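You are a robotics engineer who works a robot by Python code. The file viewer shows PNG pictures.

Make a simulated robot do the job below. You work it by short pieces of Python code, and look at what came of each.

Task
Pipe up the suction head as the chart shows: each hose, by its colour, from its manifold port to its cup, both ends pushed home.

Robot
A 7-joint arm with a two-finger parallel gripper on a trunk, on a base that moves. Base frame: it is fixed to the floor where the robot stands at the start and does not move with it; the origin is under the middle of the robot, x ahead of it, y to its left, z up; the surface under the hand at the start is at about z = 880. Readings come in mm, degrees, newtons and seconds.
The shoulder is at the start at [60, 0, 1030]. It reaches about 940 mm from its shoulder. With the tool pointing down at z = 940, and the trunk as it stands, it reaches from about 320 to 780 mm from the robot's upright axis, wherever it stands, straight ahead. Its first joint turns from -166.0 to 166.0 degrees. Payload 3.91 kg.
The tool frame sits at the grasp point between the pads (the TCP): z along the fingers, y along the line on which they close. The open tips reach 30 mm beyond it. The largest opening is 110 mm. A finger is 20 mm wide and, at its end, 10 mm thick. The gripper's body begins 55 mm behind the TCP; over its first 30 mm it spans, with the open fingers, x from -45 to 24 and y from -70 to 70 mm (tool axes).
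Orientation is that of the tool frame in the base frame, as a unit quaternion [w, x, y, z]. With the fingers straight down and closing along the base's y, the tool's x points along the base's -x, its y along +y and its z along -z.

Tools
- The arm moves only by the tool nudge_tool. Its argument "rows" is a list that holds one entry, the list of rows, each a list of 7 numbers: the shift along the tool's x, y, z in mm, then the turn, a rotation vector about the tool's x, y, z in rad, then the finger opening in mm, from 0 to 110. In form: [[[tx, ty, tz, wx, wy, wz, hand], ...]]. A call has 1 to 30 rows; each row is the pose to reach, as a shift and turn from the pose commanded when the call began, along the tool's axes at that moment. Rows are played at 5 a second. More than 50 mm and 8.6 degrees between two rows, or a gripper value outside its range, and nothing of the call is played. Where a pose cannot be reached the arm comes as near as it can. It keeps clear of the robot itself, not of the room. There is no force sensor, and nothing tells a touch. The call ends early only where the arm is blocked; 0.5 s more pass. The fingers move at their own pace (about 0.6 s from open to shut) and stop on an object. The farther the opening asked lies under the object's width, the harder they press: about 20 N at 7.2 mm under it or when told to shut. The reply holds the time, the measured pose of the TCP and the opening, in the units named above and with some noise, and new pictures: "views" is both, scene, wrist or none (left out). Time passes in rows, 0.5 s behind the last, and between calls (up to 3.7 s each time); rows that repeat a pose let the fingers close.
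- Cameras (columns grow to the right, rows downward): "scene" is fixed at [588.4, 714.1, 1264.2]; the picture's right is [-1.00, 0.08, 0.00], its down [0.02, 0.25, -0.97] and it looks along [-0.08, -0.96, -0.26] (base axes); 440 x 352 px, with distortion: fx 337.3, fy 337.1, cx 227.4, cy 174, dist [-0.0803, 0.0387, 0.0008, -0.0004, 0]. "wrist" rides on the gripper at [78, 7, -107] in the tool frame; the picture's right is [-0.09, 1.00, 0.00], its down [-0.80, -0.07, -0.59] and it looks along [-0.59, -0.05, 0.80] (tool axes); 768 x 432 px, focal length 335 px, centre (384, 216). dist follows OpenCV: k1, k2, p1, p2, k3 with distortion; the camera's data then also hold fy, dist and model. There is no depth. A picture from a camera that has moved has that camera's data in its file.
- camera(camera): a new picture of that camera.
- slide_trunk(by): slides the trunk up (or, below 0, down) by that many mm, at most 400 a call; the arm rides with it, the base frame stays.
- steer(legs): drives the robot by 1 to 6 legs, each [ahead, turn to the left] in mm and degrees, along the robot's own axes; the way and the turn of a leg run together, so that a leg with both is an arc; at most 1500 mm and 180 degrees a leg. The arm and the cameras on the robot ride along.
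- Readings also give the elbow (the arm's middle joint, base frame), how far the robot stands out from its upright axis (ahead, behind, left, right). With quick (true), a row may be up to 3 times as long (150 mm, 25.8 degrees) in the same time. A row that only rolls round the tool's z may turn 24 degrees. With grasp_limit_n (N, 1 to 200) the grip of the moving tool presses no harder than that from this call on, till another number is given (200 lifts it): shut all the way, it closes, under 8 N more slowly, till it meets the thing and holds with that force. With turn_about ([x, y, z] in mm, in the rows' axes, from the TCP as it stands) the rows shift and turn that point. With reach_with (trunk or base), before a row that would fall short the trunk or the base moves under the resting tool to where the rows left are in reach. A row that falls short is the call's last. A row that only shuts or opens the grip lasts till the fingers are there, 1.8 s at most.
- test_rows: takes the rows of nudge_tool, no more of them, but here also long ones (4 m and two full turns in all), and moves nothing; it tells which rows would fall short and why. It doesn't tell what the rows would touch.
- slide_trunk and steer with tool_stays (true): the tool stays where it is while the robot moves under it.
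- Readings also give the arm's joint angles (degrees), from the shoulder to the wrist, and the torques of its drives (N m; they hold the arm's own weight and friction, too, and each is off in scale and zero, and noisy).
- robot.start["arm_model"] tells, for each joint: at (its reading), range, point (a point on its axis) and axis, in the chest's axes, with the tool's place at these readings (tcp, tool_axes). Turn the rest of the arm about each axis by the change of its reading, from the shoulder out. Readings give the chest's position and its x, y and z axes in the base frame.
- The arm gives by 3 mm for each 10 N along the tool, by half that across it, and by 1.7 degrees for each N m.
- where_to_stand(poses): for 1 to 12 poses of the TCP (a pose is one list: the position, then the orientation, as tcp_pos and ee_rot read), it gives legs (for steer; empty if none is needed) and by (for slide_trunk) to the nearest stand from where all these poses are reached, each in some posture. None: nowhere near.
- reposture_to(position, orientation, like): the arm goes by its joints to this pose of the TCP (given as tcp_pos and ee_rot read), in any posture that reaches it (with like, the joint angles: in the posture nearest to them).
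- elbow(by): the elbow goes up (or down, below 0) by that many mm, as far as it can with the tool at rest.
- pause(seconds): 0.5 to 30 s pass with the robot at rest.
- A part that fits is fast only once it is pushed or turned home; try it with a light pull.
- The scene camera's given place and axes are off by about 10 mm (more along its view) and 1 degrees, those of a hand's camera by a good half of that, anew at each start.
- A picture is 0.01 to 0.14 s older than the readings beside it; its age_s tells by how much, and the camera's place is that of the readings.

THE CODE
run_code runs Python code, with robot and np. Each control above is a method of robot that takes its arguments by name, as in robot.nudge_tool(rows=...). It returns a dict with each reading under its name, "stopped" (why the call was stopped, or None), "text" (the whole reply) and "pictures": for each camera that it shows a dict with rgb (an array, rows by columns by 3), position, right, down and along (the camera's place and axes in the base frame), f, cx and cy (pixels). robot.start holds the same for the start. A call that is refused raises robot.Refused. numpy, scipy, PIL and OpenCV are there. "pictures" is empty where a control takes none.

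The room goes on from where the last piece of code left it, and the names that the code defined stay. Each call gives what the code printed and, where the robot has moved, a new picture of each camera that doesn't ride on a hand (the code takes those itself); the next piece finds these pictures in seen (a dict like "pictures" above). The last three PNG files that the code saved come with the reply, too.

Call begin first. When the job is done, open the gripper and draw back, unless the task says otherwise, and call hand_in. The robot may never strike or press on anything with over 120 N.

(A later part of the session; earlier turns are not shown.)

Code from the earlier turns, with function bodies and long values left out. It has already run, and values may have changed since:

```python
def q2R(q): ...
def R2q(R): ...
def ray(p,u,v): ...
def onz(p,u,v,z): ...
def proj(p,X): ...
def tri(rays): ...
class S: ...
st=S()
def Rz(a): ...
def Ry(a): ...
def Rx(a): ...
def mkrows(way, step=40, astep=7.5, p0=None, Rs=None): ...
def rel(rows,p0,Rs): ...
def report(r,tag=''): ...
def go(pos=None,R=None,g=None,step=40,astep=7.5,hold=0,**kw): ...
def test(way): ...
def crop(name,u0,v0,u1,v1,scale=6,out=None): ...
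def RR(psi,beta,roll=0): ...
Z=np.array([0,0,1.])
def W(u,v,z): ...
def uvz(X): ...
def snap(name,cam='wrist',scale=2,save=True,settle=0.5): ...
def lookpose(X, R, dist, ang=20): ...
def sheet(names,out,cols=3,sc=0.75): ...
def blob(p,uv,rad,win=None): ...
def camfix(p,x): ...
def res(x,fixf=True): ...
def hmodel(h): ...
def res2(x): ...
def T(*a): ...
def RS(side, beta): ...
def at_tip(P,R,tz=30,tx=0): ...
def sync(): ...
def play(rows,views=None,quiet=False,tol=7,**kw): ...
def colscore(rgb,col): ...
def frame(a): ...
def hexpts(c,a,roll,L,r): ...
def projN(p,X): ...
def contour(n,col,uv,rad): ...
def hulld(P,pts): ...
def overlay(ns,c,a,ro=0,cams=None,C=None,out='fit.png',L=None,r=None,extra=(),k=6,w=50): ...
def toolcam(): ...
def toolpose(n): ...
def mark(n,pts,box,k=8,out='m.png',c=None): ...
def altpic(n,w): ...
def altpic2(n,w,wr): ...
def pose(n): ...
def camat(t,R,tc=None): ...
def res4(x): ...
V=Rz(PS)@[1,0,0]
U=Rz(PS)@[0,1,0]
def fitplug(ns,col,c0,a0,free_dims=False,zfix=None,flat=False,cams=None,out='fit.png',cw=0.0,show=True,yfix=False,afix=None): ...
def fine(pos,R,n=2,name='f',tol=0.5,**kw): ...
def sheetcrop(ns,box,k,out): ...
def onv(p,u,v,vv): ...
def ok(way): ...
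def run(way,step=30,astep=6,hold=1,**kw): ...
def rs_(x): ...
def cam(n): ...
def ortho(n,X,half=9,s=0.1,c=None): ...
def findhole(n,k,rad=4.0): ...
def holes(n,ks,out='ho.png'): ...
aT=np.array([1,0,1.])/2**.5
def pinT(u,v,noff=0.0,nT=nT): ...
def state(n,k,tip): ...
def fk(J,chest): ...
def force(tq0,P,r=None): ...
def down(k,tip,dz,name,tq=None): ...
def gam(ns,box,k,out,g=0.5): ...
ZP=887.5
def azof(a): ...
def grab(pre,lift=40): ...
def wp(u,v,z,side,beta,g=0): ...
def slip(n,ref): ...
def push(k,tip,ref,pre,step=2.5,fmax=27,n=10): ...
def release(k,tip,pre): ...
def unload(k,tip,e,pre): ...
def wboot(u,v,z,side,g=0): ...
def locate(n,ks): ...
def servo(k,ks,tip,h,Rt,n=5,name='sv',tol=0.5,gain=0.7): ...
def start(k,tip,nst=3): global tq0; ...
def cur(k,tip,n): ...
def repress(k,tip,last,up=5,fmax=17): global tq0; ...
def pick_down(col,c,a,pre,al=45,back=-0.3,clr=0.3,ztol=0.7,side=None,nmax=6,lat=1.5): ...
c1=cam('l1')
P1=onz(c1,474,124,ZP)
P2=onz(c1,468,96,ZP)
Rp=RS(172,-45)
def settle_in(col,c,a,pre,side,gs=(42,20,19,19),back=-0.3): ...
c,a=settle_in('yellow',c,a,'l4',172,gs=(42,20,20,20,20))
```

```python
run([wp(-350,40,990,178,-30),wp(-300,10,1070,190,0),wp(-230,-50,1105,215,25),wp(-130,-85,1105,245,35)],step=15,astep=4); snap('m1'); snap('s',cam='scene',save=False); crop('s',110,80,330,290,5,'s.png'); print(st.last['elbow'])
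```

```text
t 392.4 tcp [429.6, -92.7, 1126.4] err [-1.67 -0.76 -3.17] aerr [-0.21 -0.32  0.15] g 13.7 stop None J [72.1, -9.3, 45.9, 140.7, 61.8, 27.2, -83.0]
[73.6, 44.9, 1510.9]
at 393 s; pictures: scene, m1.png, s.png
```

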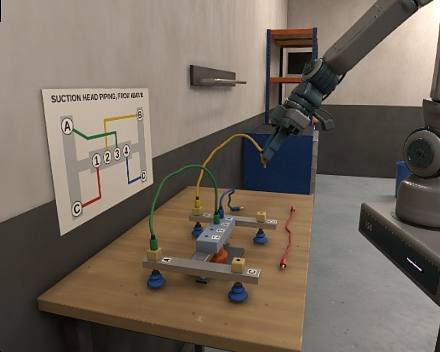

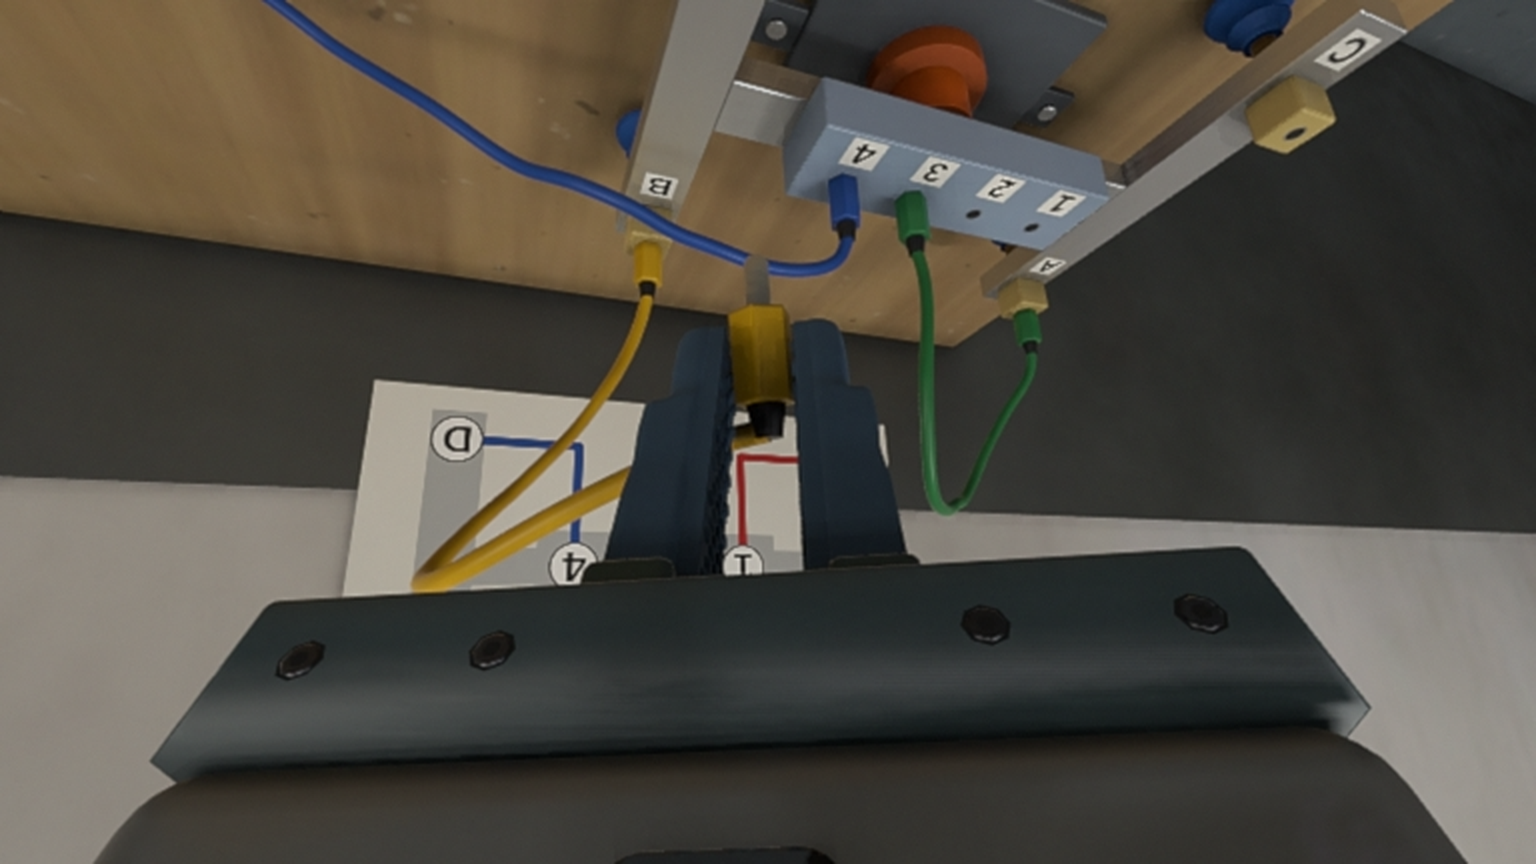

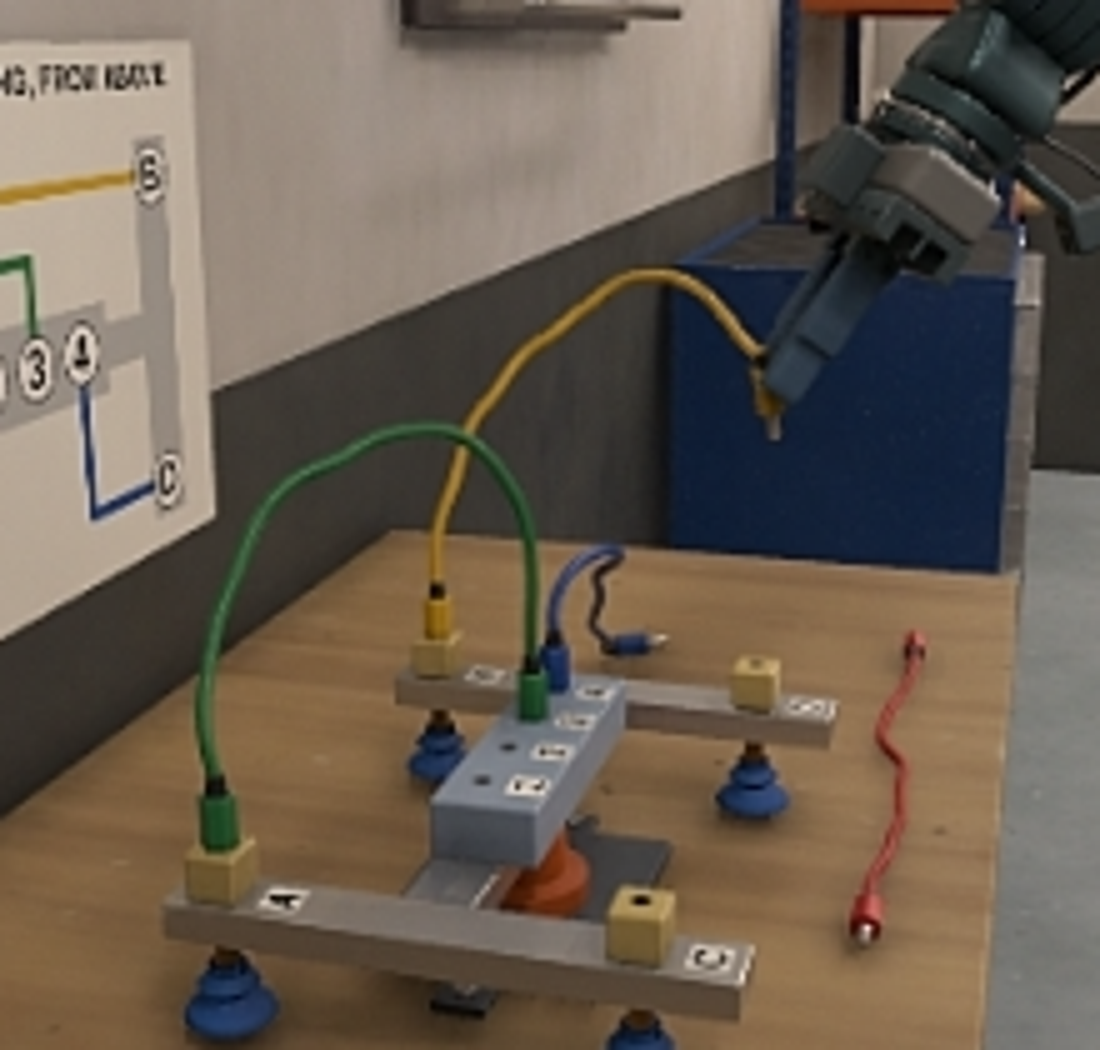

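```python
run([wp(-60,-55,1130,255,38),wp(15,-25,1130,262,42)],step=12,astep=4); snap('m2'); snap('s',cam='scene',save=False); crop('s',110,80,330,290,5,'s.png'); print(st.last['elbow'])
```

```text
t 396.7 tcp [530.3, 33.4, 1149.7] err [-2.51  2.31 -2.59] aerr [-0.27 -0.12  0.54] g 13.7 stop None J [93.0, -24.2, 89.8, 129.2, 59.1, 15.1, -36.6]
[107.2, 150.6, 1475.7]
at 397 s; pictures: scene, m2.png, s.png
```

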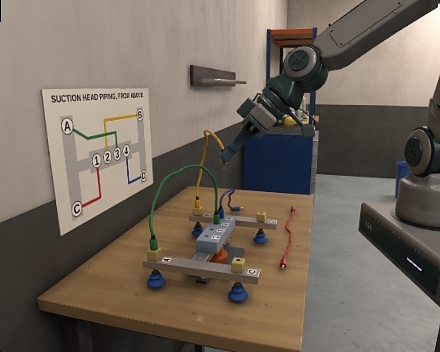

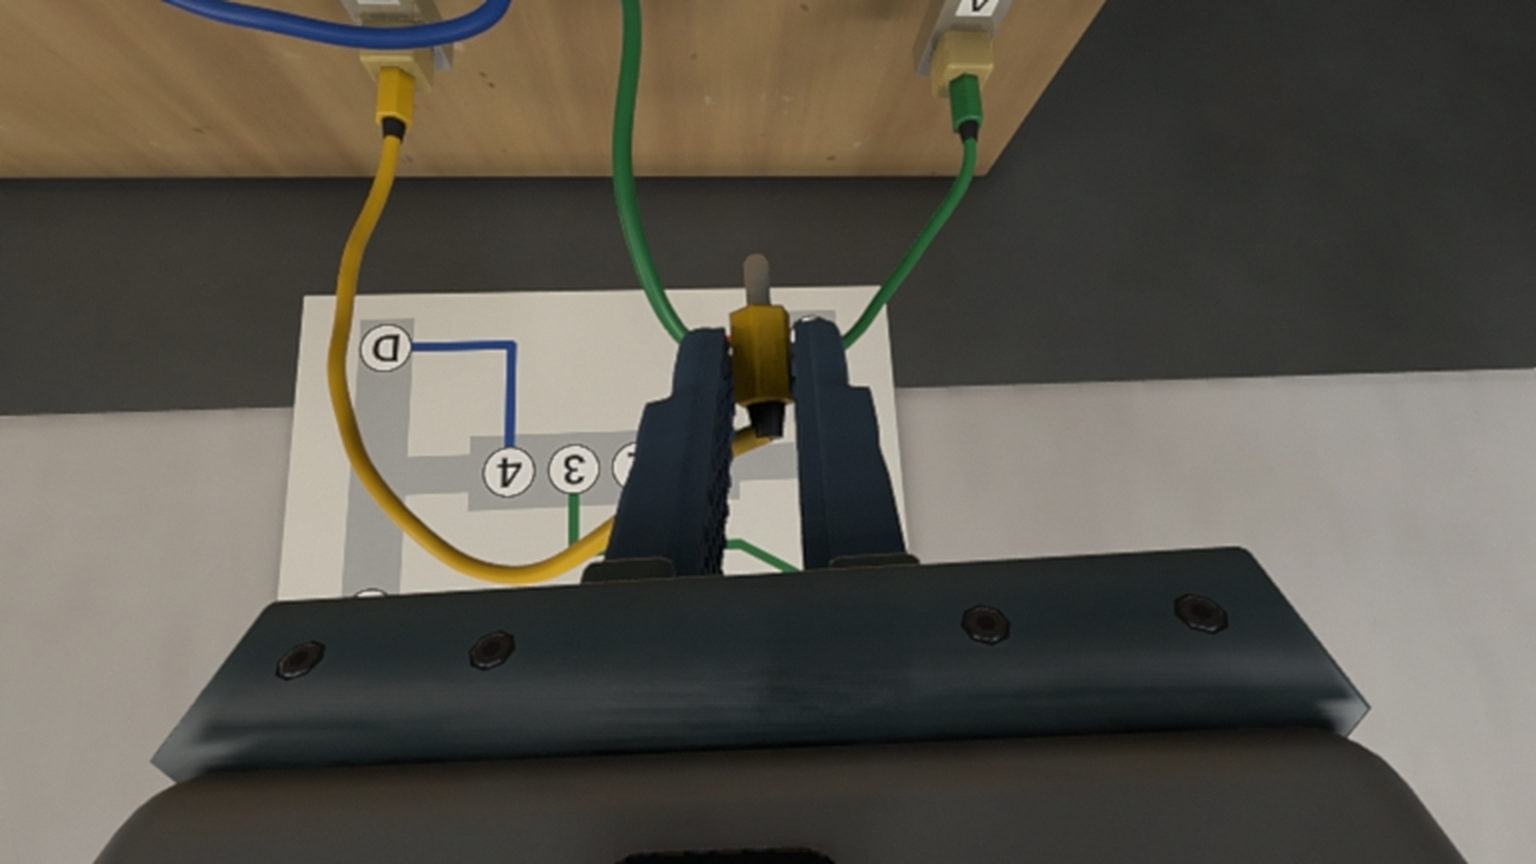

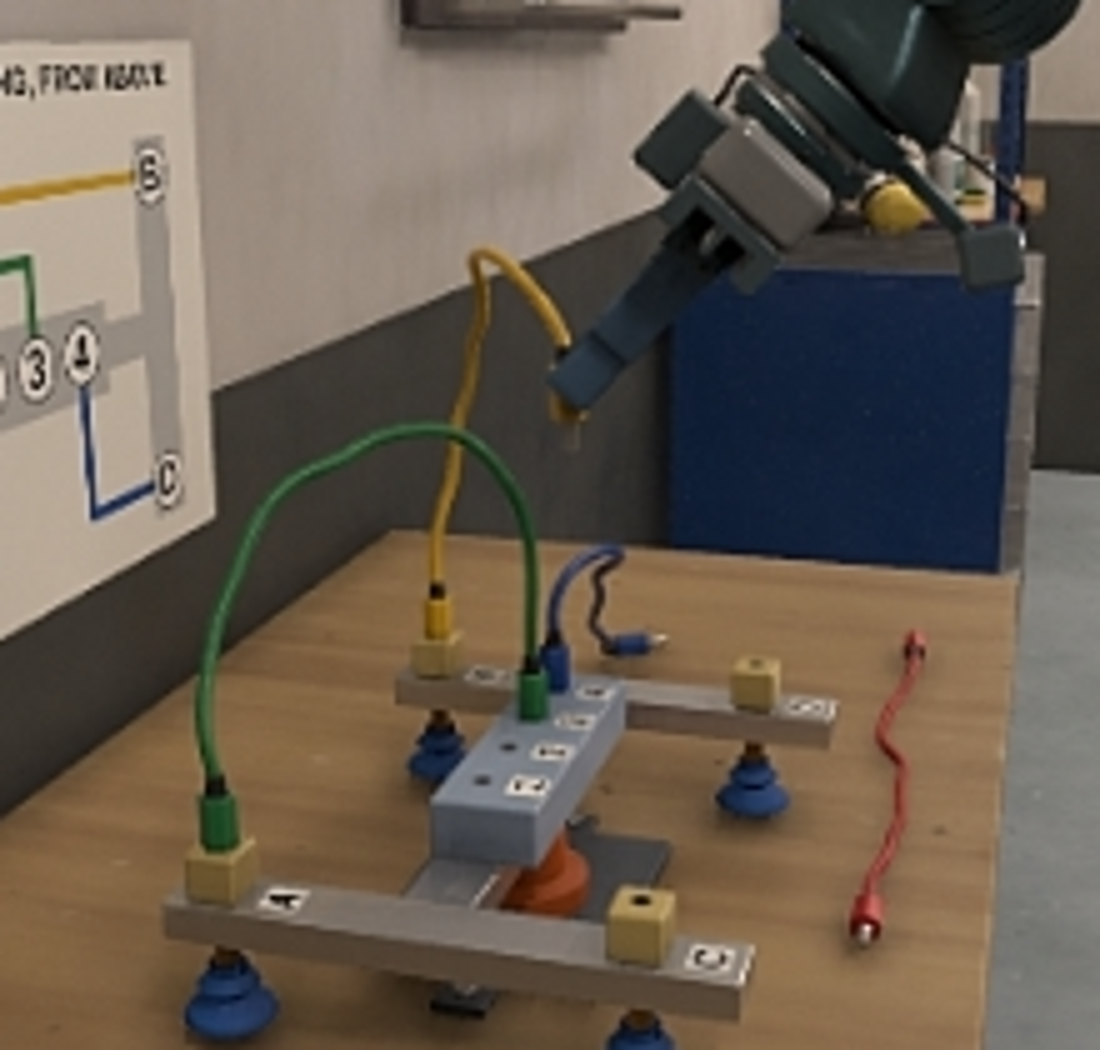

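```python
run([wp(22,-15,1070,275,45),wp(20,-5,1035,278,45),wp(18,0,1018,278,45)],step=10,astep=3); snap('m3'); snap('s',cam='scene',save=False); crop('s',110,80,330,290,5,'s.png'); print(st.last['elbow'])
gam(['l5b','m3'],(335,60,435,250),5,'k1.png',0.7)
```

```text
t 400.4 tcp [556.9, 30.9, 1036.3] err [-1.32 -0.65 -2.91] aerr [-0.36 -0.24  0.31] g 13.7 stop None J [126.3, -29.4, 134.2, 129.1, 64.3, -10.8, -21.9]
[204.6, 155.3, 1448.1]
at 401 s; pictures: scene, m3.png, s.png, k1.png
```

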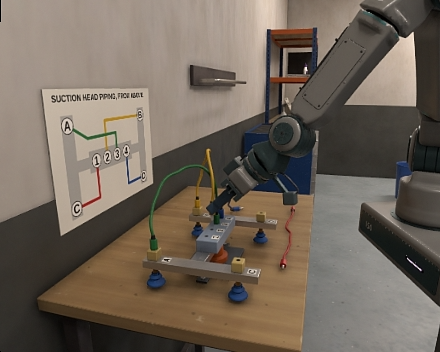

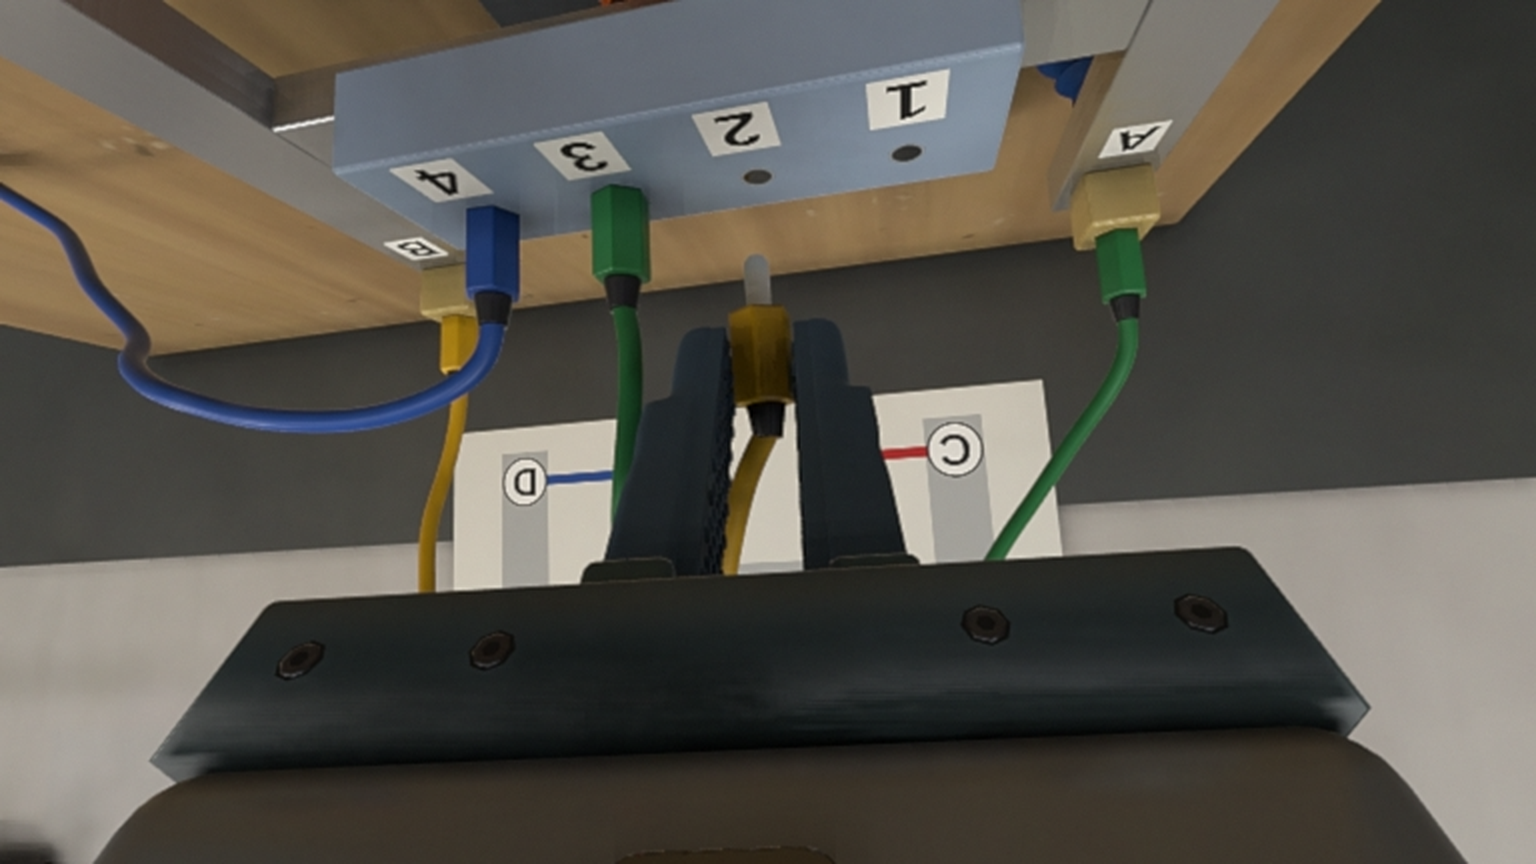

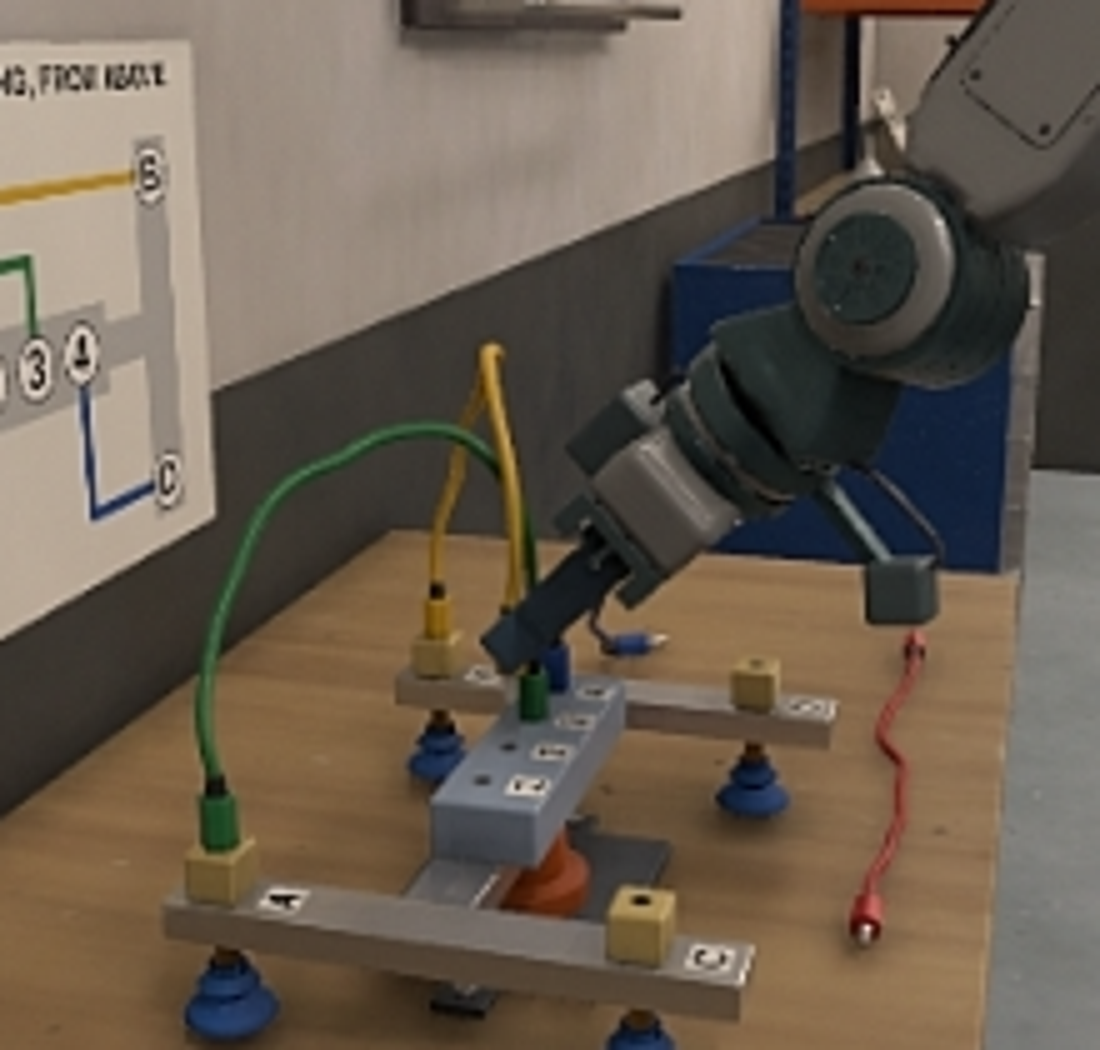

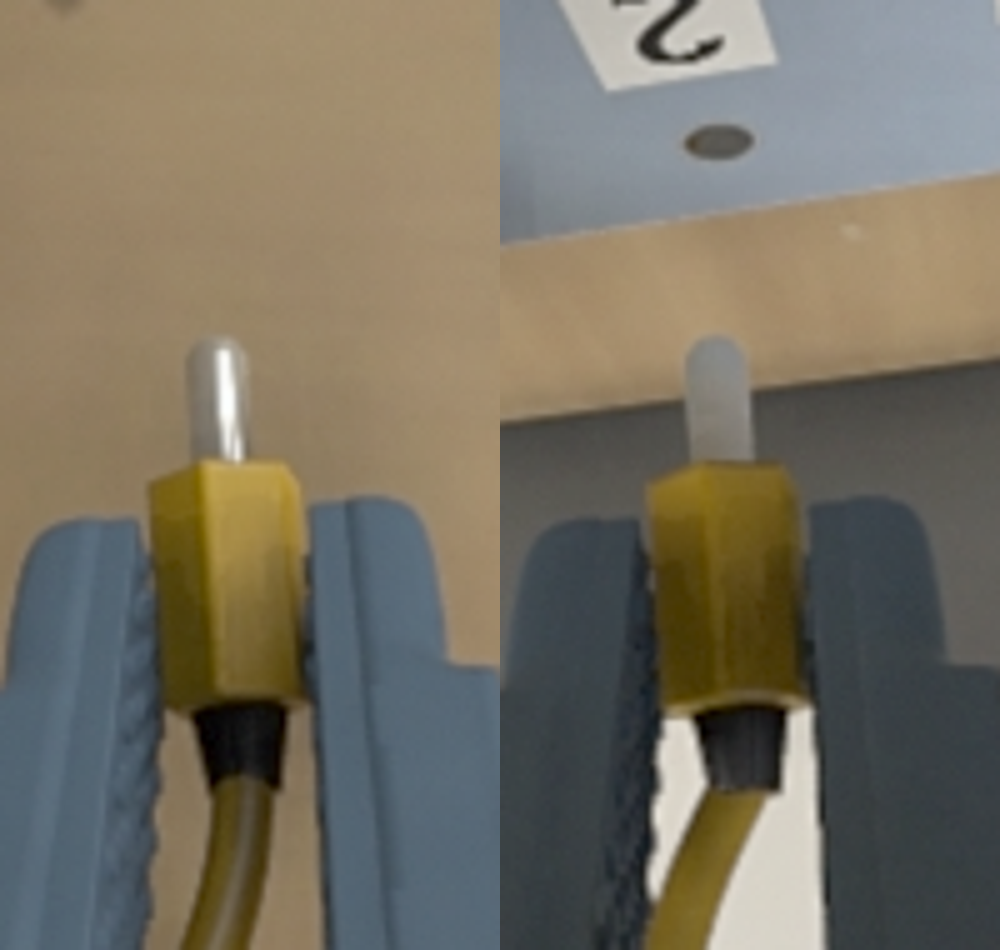

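```python
print(ok([(st.pos-[0,0,55],st.R,0)]))
tip=pinT(377.7,126.3,-0.4); print(tip,(tip-[0,0,30])@aT)
Ri=RS(278,45)
servo('p2',['p1','p2'],tip,9,Ri,n=2); servo('p2',['p1','p2'],tip,4,Ri,n=5); start('p2',tip); print(st.last['joint angles'])
```

```text
True
[18.7  -0.16 48.13] 26.045539929302244
  pin-hole u -1.17 v -0.83 z 19.96 n 2 corr [-0.32  0.01 -0.29] ang [ 0.34  0.09 -0.35]
  pin-hole u -0.46 v -0.86 z 10.81 n 2 corr [ 0.42  0.11 -0.22] ang [ 0.3   0.11 -0.29]
  pin-hole u -0.60 v 0.56 z 8.87 n 2 corr [ 0.16 -0.18  0.08] ang [ 0.42  0.11 -0.37]
  pin-hole u -0.77 v 0.30 z 8.73 n 2 corr [ 0.   -0.29 -0.12] ang [ 0.34  0.07 -0.33]
  pin-hole u -0.29 v 1.66 z 5.31 n 2 corr [0.17 0.38 0.35] ang [ 0.34  0.12 -0.31]
  pin-hole u 0.56 v -0.67 z 4.15 n 2 corr [-0.63 -0.58 -0.42] ang [ 0.32  0.08 -0.32]
  pin-hole u 0.99 v -0.30 z 4.33 n 2 corr [ 0.41 -0.08 -0.34] ang [ 0.43  0.16 -0.29]
  pin-hole u 1.04 v -0.36 z 4.32 n 2 corr [ 0.36 -0.08 -0.34] ang [ 0.41  0.16 -0.28]
  pin-hole u -0.64 v 0.84 z 2.68 n 2 corr [ 0.07  0.1  -0.15] ang [ 0.22  0.03 -0.32]
d0 pin u 0.23 v 0.98 z 1.31 | cmd u -0.03 v 0.33 z 2.90 g 13.7 F [ 0.15 -0.48  0.34]
d1 pin u 0.02 v -1.18 z -3.19 | cmd u -0.03 v 0.33 z -0.10 g 13.7 F [-0.05  0.98 -0.99]
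d2 pin u -0.21 v 0.31 z -4.75 | cmd u -0.03 v 0.33 z -3.10 g 13.7 F [ 1.13 -0.83  2.81]
[128.7, -33.1, 136.9, 129.4, 48.7, -12.5, -4.2]
at 410 s; pictures: scene, k1.png
```

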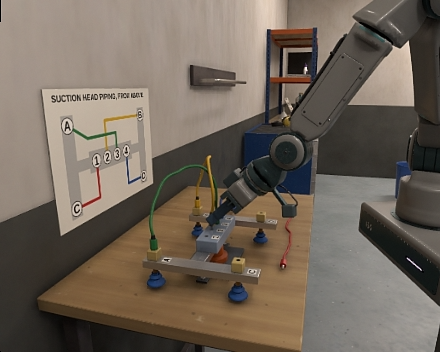

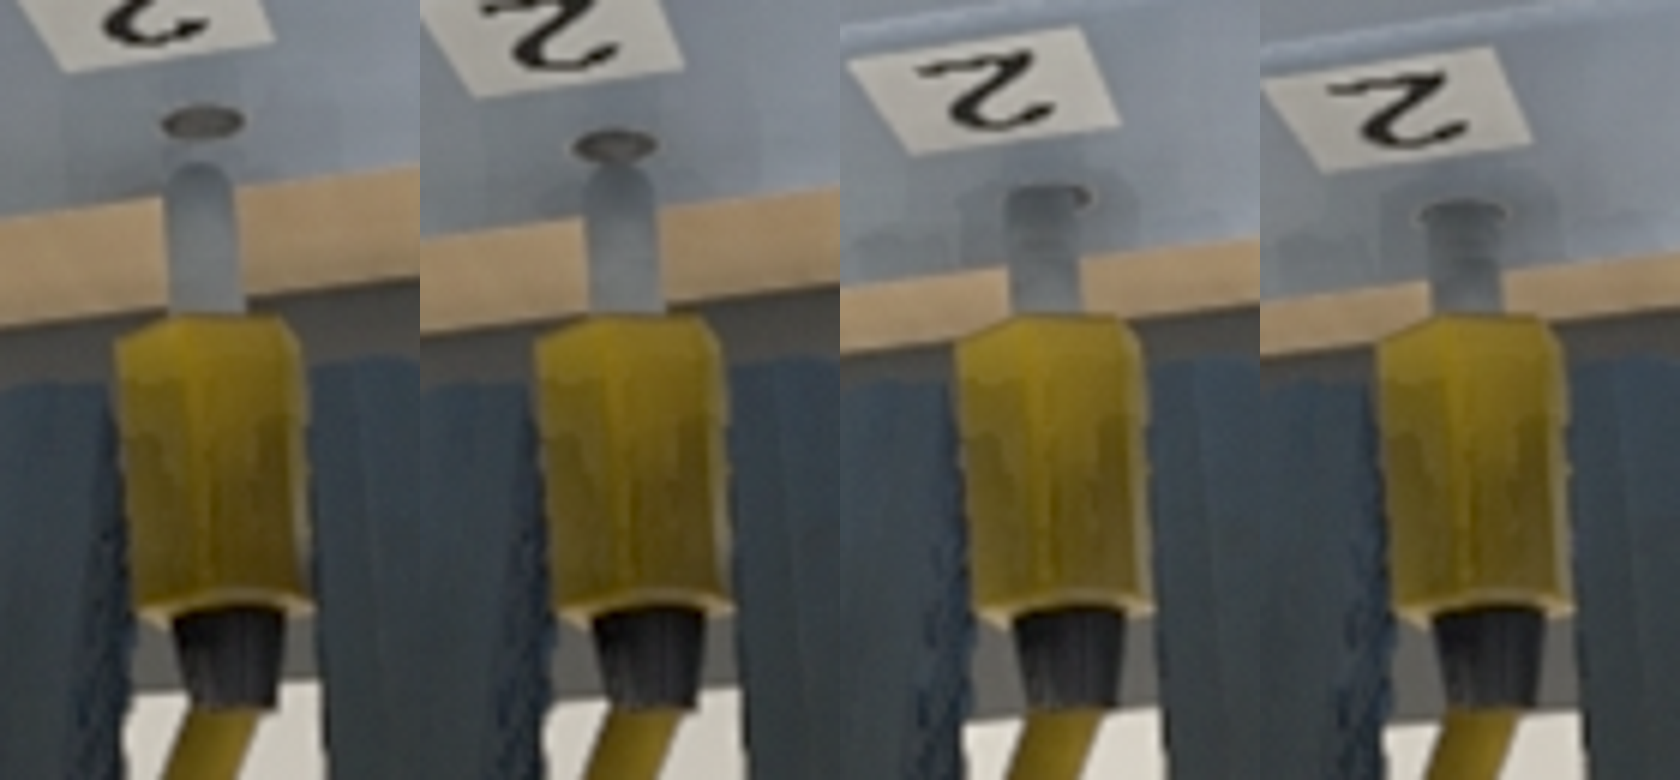

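```python
ns=push('p2',tip,'d2','e')
gam(ns[-4:],(345,100,415,240),6,'k1.png',0.7)
```

```text
e0 pin u -0.25 v 0.51 z -6.82 | cmd u -0.03 v 0.33 z -5.60 g 13.7 F [1.69 0.64 2.5 ]
     slip 0.0 depth 6.8
e1 pin u -0.32 v 0.07 z -9.16 | cmd u -0.03 v 0.33 z -8.10 g 13.7 F [0.67 0.44 2.05]
     slip 0.0 depth 9.2
e2 pin u 0.10 v -0.85 z -9.68 | cmd u -0.03 v 0.33 z -10.60 g 13.7 F [1.48 0.1  6.39]
     slip 0.0 depth 9.7
e3 pin u 0.11 v 0.34 z -10.97 | cmd u -0.03 v 0.33 z -13.10 g 13.7 F [ 1.55 -3.63 12.33]
     slip 0.0 depth 11.0
e4 pin u -0.09 v -0.16 z -14.15 | cmd u -0.03 v 0.33 z -15.60 g 13.7 F [ 1.71 -1.4  11.01]
     slip 0.0 depth 14.2
e5 pin u -0.00 v -0.46 z -14.75 | cmd u -0.03 v 0.33 z -18.10 g 13.7 F [ 1.8  -1.04 12.2 ]
     slip 0.0 depth 14.7
e6 pin u -0.26 v 0.32 z -14.51 | cmd u -0.03 v 0.33 z -20.60 g 13.7 F [ 1.54 -2.37 22.19]
     slip 0.3 depth 14.3
at 417 s; pictures: scene, k1.png
```

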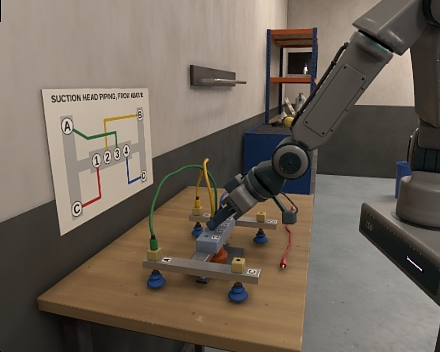

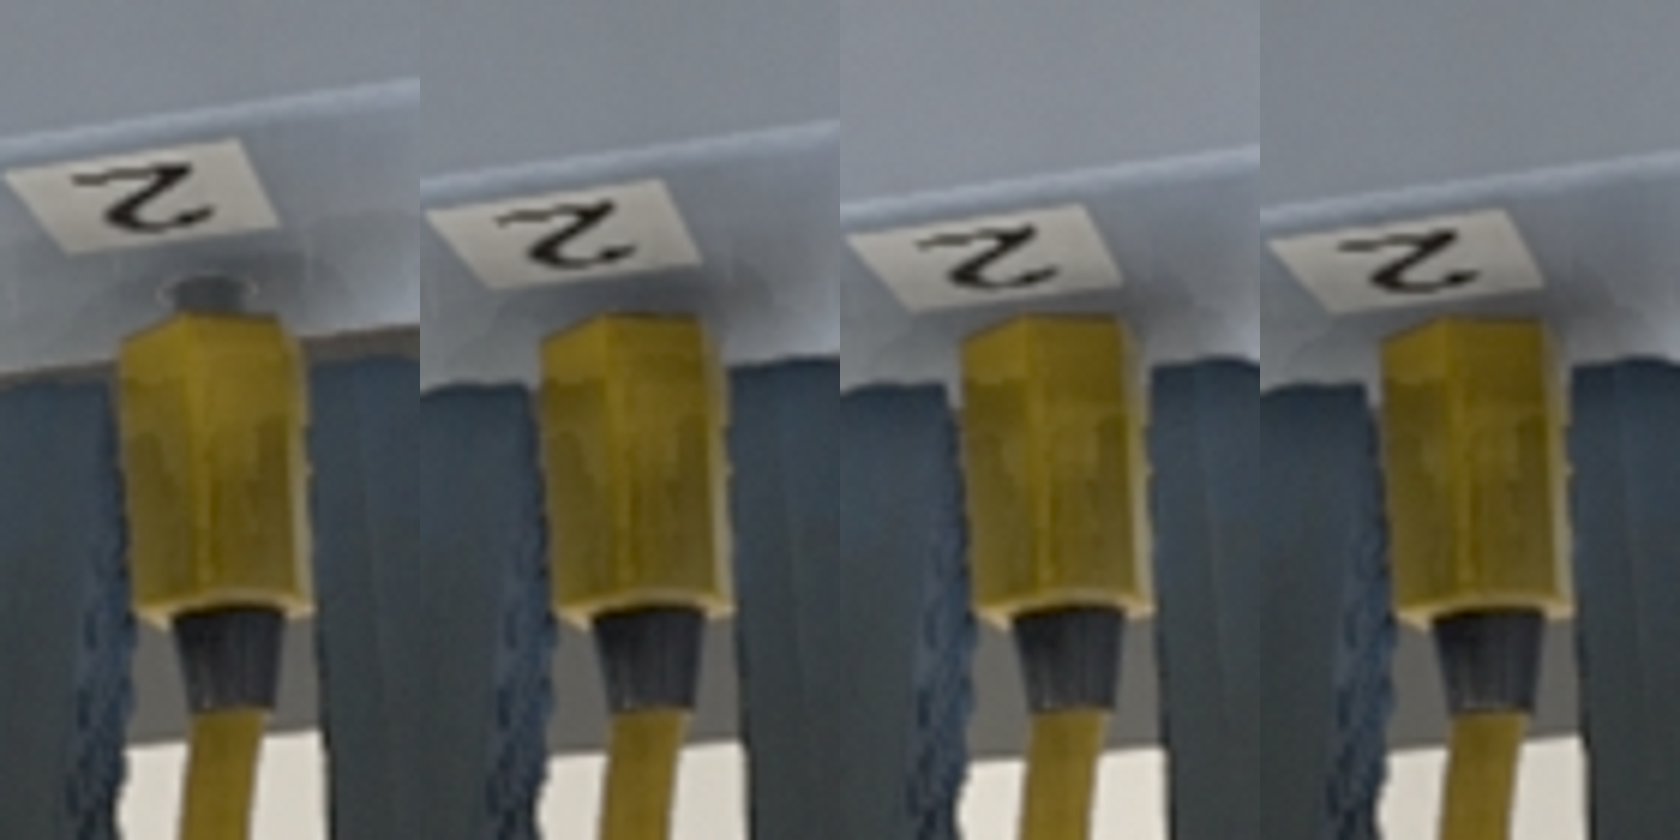

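```python
unload('p2',tip,cur('p2',tip,ns[-1]),'e')
go(st.pos+[0,0,2],step=4,quiet=True); go(st.pos-st.R[:,2]*80,step=15,quiet=True); snap('n0')
run([wp(20,-130,1150,280,20,28)],step=25,astep=5)
P,Rr,_=wp(0,-160,1150,300,0)
try:
    r=robot.reposture_to(position=P.tolist(),orientation=[float(x) for x in R2q(Rr)],like=[-25,0,-15,120,0,60,20]); print(r['text']); sync()
except robot.Refused as ex: print('refused',ex)
for uv in [(0,45),(405,0)]: print('edge',uvz(onz(cam('a1'),*uv,880)))
for uv in [(238,119),(265,117)]: print('D end',uvz(onz(cam('a1'),*uv,941)))
```

```text
eu pin u -0.75 v 0.50 z -15.17 | cmd u -0.03 v 0.33 z -15.51 g 13.7 F [0.76 0.61 4.57]
 t 424.2 tcp [446.1, 71.7, 1174.0] err [ 0.15  0.41 -4.19] aerr [-0.17 -0.3   0.25] g 27.8 stop None J [79.6, -35.6, 73.4, 123.3, 33.0, 51.9, 8.0]
time_s: 427.6
tcp_pos: [420.3, 58.0, 1180.6]
ee_rot: [0.0, 0.415, 0.91, 0.0]
gripper_width: 27.8
joint angles: [11.1, -0.5, 20.0, 117.3, 0.1, 63.1, 57.9]
joint torques: [-0.67, -8.62, 0.27, -5.73, -0.03, -0.1, 0.01]
elbow: [94.2, 6.5, 1506.9]
trunk travel left (down, up): [-575.0, 35.0]
robot x, y, heading: [2.1, -4.7, -0.1]
stands out: [478.0, 250.0, 258.0, 258.0]
chest position: [1.2, -0.1, 1129.6]
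chest axes: [[1.0, 0.0, -0.0002], [0.0, 1.0, -0.0001], [0.0002, 0.0001, 1.0]]
edge [-398.71 -209.96  880.  ]
edge [  41.   -208.91  880.  ]
D end [-140.13 -125.8   941.  ]
D end [-111.48 -125.23  941.  ]
at 428 s; pictures: scene, n0.png
```

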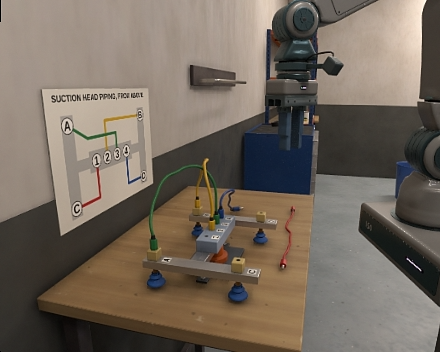

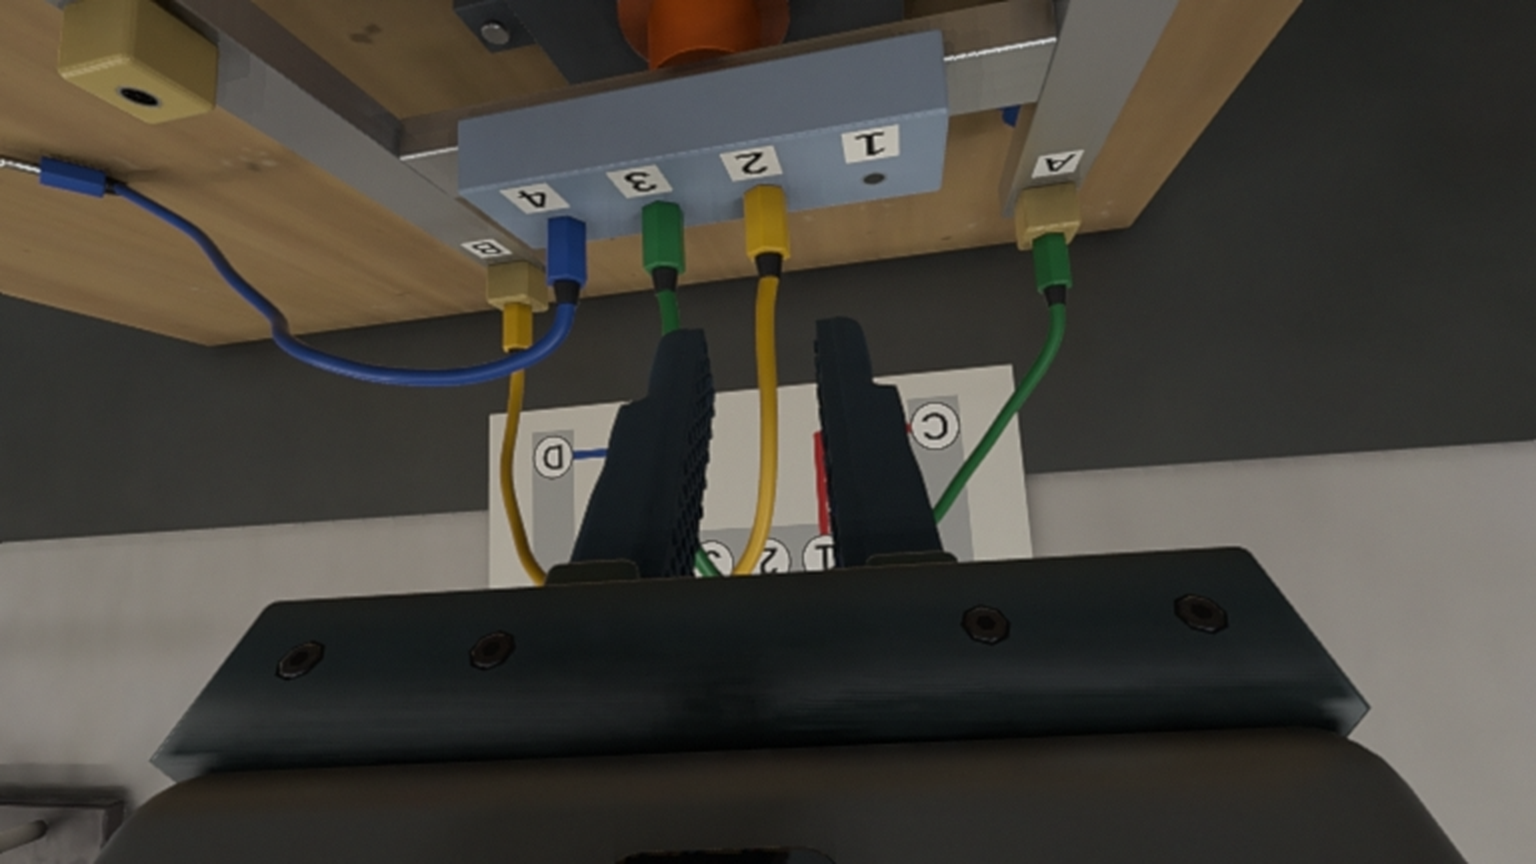

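```python
Pr=W(-19,-157,ZP); Rg=RS(0,0)
run([(at_tip(Pr+[0,0,150],Rg),Rg,28),(at_tip(Pr+[0,0,30],Rg),Rg,28)],step=20,astep=6); snap('o1')
c,a,ro=fitplug(['o1'],'red',Pr,U,zfix=ZP,flat=True); print(st.last['elbow'])
```

```text
t 432.2 tcp [415.9, 37.7, 946.8] err [-0.74 -0.57 -0.7 ] aerr [ 0.15  0.39 -0.19] g 27.8 stop None J [3.0, 24.4, 10.1, 133.4, -10.1, 23.2, 124.8]
c [ -19.97 -155.03  887.5 ] a(uvz) [1.0, 0.004, 0.0] az 0.2 el 0.0 roll 11 L 21.00 r 7.40 mad 0.27
[251.5, -1.6, 1462.1]
at 432 s; pictures: scene, o1.png, fit.png
```

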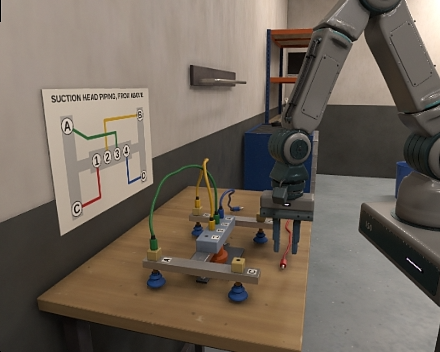

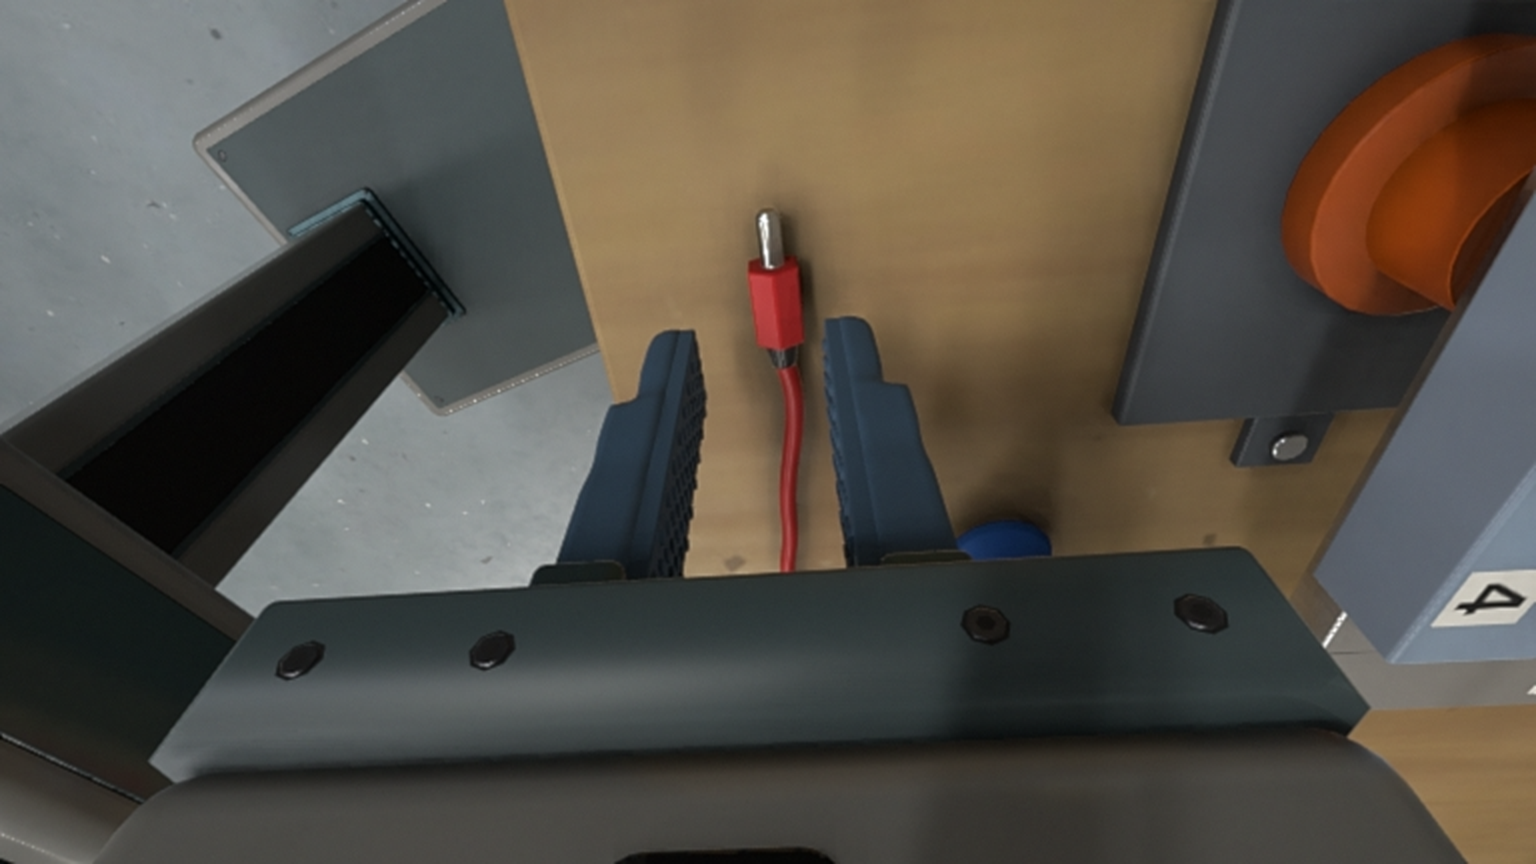

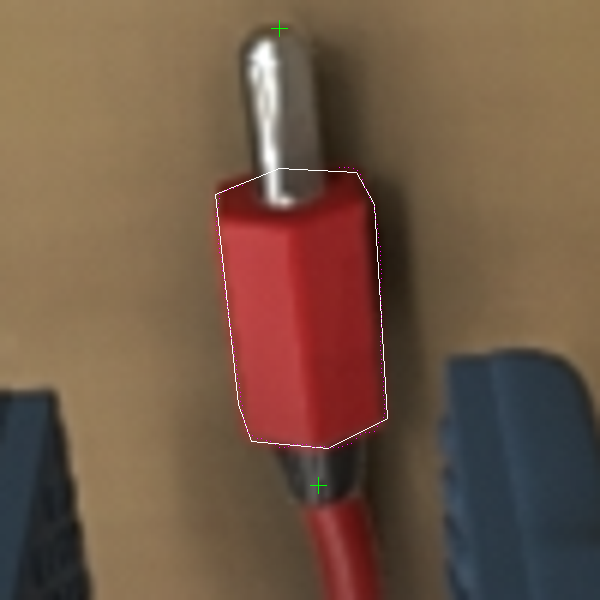

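```python
t,R=pose('o1'); e=np.r_[c[:2],882.8]-(t+R@[0,0,30]); go(st.pos+e,step=8,hold=1); go(g=16,hold=1,quiet=True); go(g=0,hold=2)
go(st.pos+[0,0,4],quiet=True); go(st.pos+65*U-6*V,step=8); go(st.pos-[0,0,4],quiet=True); go(g=28,hold=2,quiet=True); go(st.pos+[0,0,50],step=15,quiet=True)
c=W(45,-161,ZP); Rp=RS(0,-45); run([(at_tip(c+[0,0,35],Rp),Rp,28)],step=15,astep=4); snap('o2'); print(st.last['elbow'])
c,a,ro=fitplug(['o2'],'red',c,U,zfix=ZP,flat=True)
```

```text
t 433.8 tcp [417.2, 36.3, 911.8] err [-2.32 -0.49 -0.76] aerr [ 0.15  0.39 -0.19] g 27.8 stop None J [1.9, 30.1, 8.6, 133.1, -13.5, 17.9, 127.7]
 t 435.6 tcp [417.3, 36.3, 912.1] err [-2.22 -0.49 -0.46] aerr [ 0.15  0.39 -0.19] g 13.7 stop None J [1.9, 30.1, 8.6, 133.1, -13.4, 17.9, 127.7]
 t 438.4 tcp [434.6, 100.1, 917.1] err [-0.51 -0.08  0.54] aerr [ 0.15  0.39 -0.19] g 13.7 stop None J [-7.9, 31.2, 8.0, 128.1, -10.7, 21.6, 134.1]
 t 444.3 tcp [426.3, 79.8, 943.4] err [-0.56 -0.21 -0.31] aerr [0.37 0.2  0.18] g 27.7 stop None J [62.1, 55.0, 59.6, 139.0, 4.4, 4.5, 86.7]
[240.5, -268.7, 1332.0]
c [  46.87 -161.07  887.5 ] a(uvz) [1.0, -0.03, 0.0] az -1.7 el 0.0 roll 57 L 21.00 r 7.40 mad 0.21
at 445 s; pictures: scene, o2.png, fit.png
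```

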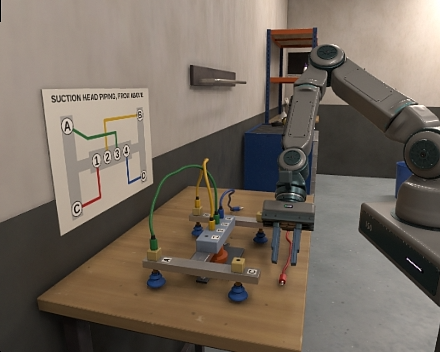

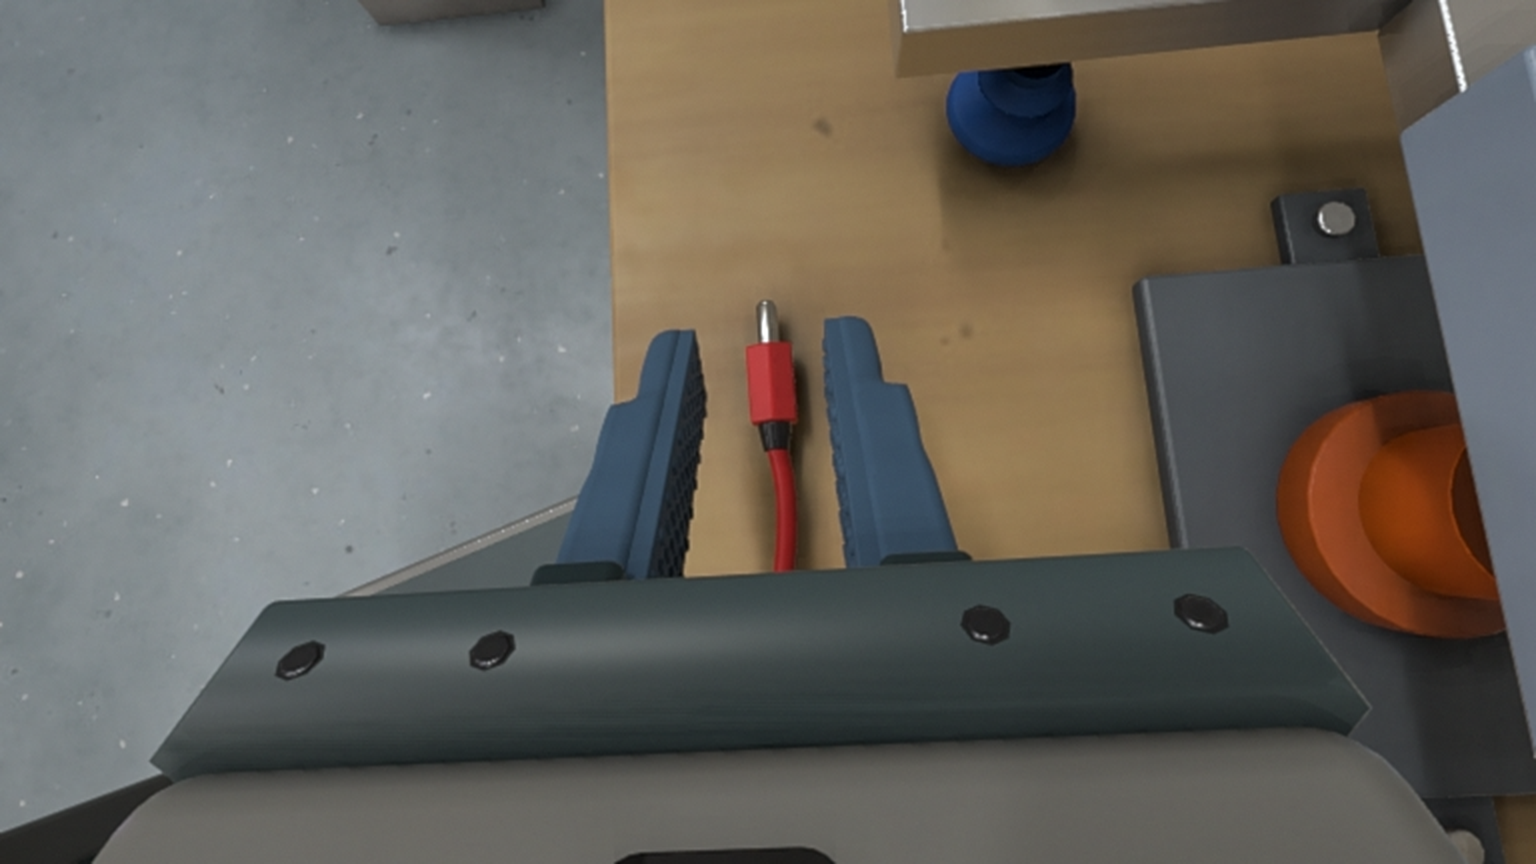

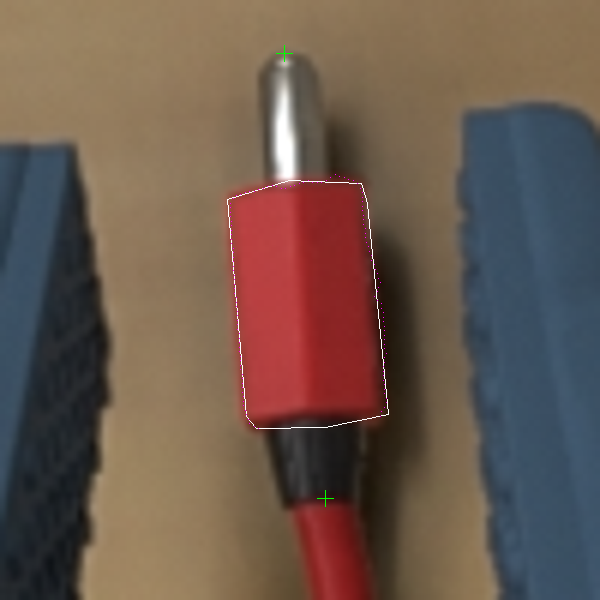

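```python
c,a=pick_down('red',c,a,'o3',back=-0.5); grab('o4',lift=30); print(st.last['elbow'])
gam(['o3','o4a','o4b'],(335,110,435,250),6,'k1.png',0.8)
```

```text
c [  46.2  -160.56  887.5 ] a(uvz) [1.0, -0.02, -0.0] az -1.1 el -0.0 roll 52 L 21.00 r 7.40 mad 0.33
  need [-0.71 -1.81 -5.02] [-0.21 -0.34 -0.59] F [0. 0. 0.]
c [  46.08 -161.06  887.5 ] a(uvz) [1.0, -0.022, -0.0] az -1.2 el -0.0 roll 52 L 21.00 r 7.40 mad 0.45
  need [ 0.13 -0.29 -1.08] [-0.22 -0.34 -0.52] F [ 0.79  0.13 -0.42]
c [  46.13 -160.99  887.5 ] a(uvz) [1.0, -0.027, -0.0] az -1.5 el -0.0 roll 54 L 21.00 r 7.40 mad 0.57
  need [ 0.33 -0.18 -0.6 ] [-0.18 -0.35 -0.23] F [0.05 0.05 0.03]
 t 449.7 tcp [428.6, 80.2, 908.3] err [-1.06 -0.84 -1.9 ] aerr [0.23 0.38 0.01] g 13.7 stop None J [58.9, 59.7, 54.8, 137.0, 2.2, 2.9, 83.7]
noff 0.3335519234229878
 t 451.0 tcp [426.7, 78.9, 939.8] err [-2.96 -2.14 -0.4 ] aerr [0.25 0.34 0.07] g 13.7 stop None J [61.3, 55.2, 58.7, 137.9, 4.6, 6.1, 85.2]
[247.6, -268.1, 1330.5]
at 451 s; pictures: scene, fit.png, k1.png
```

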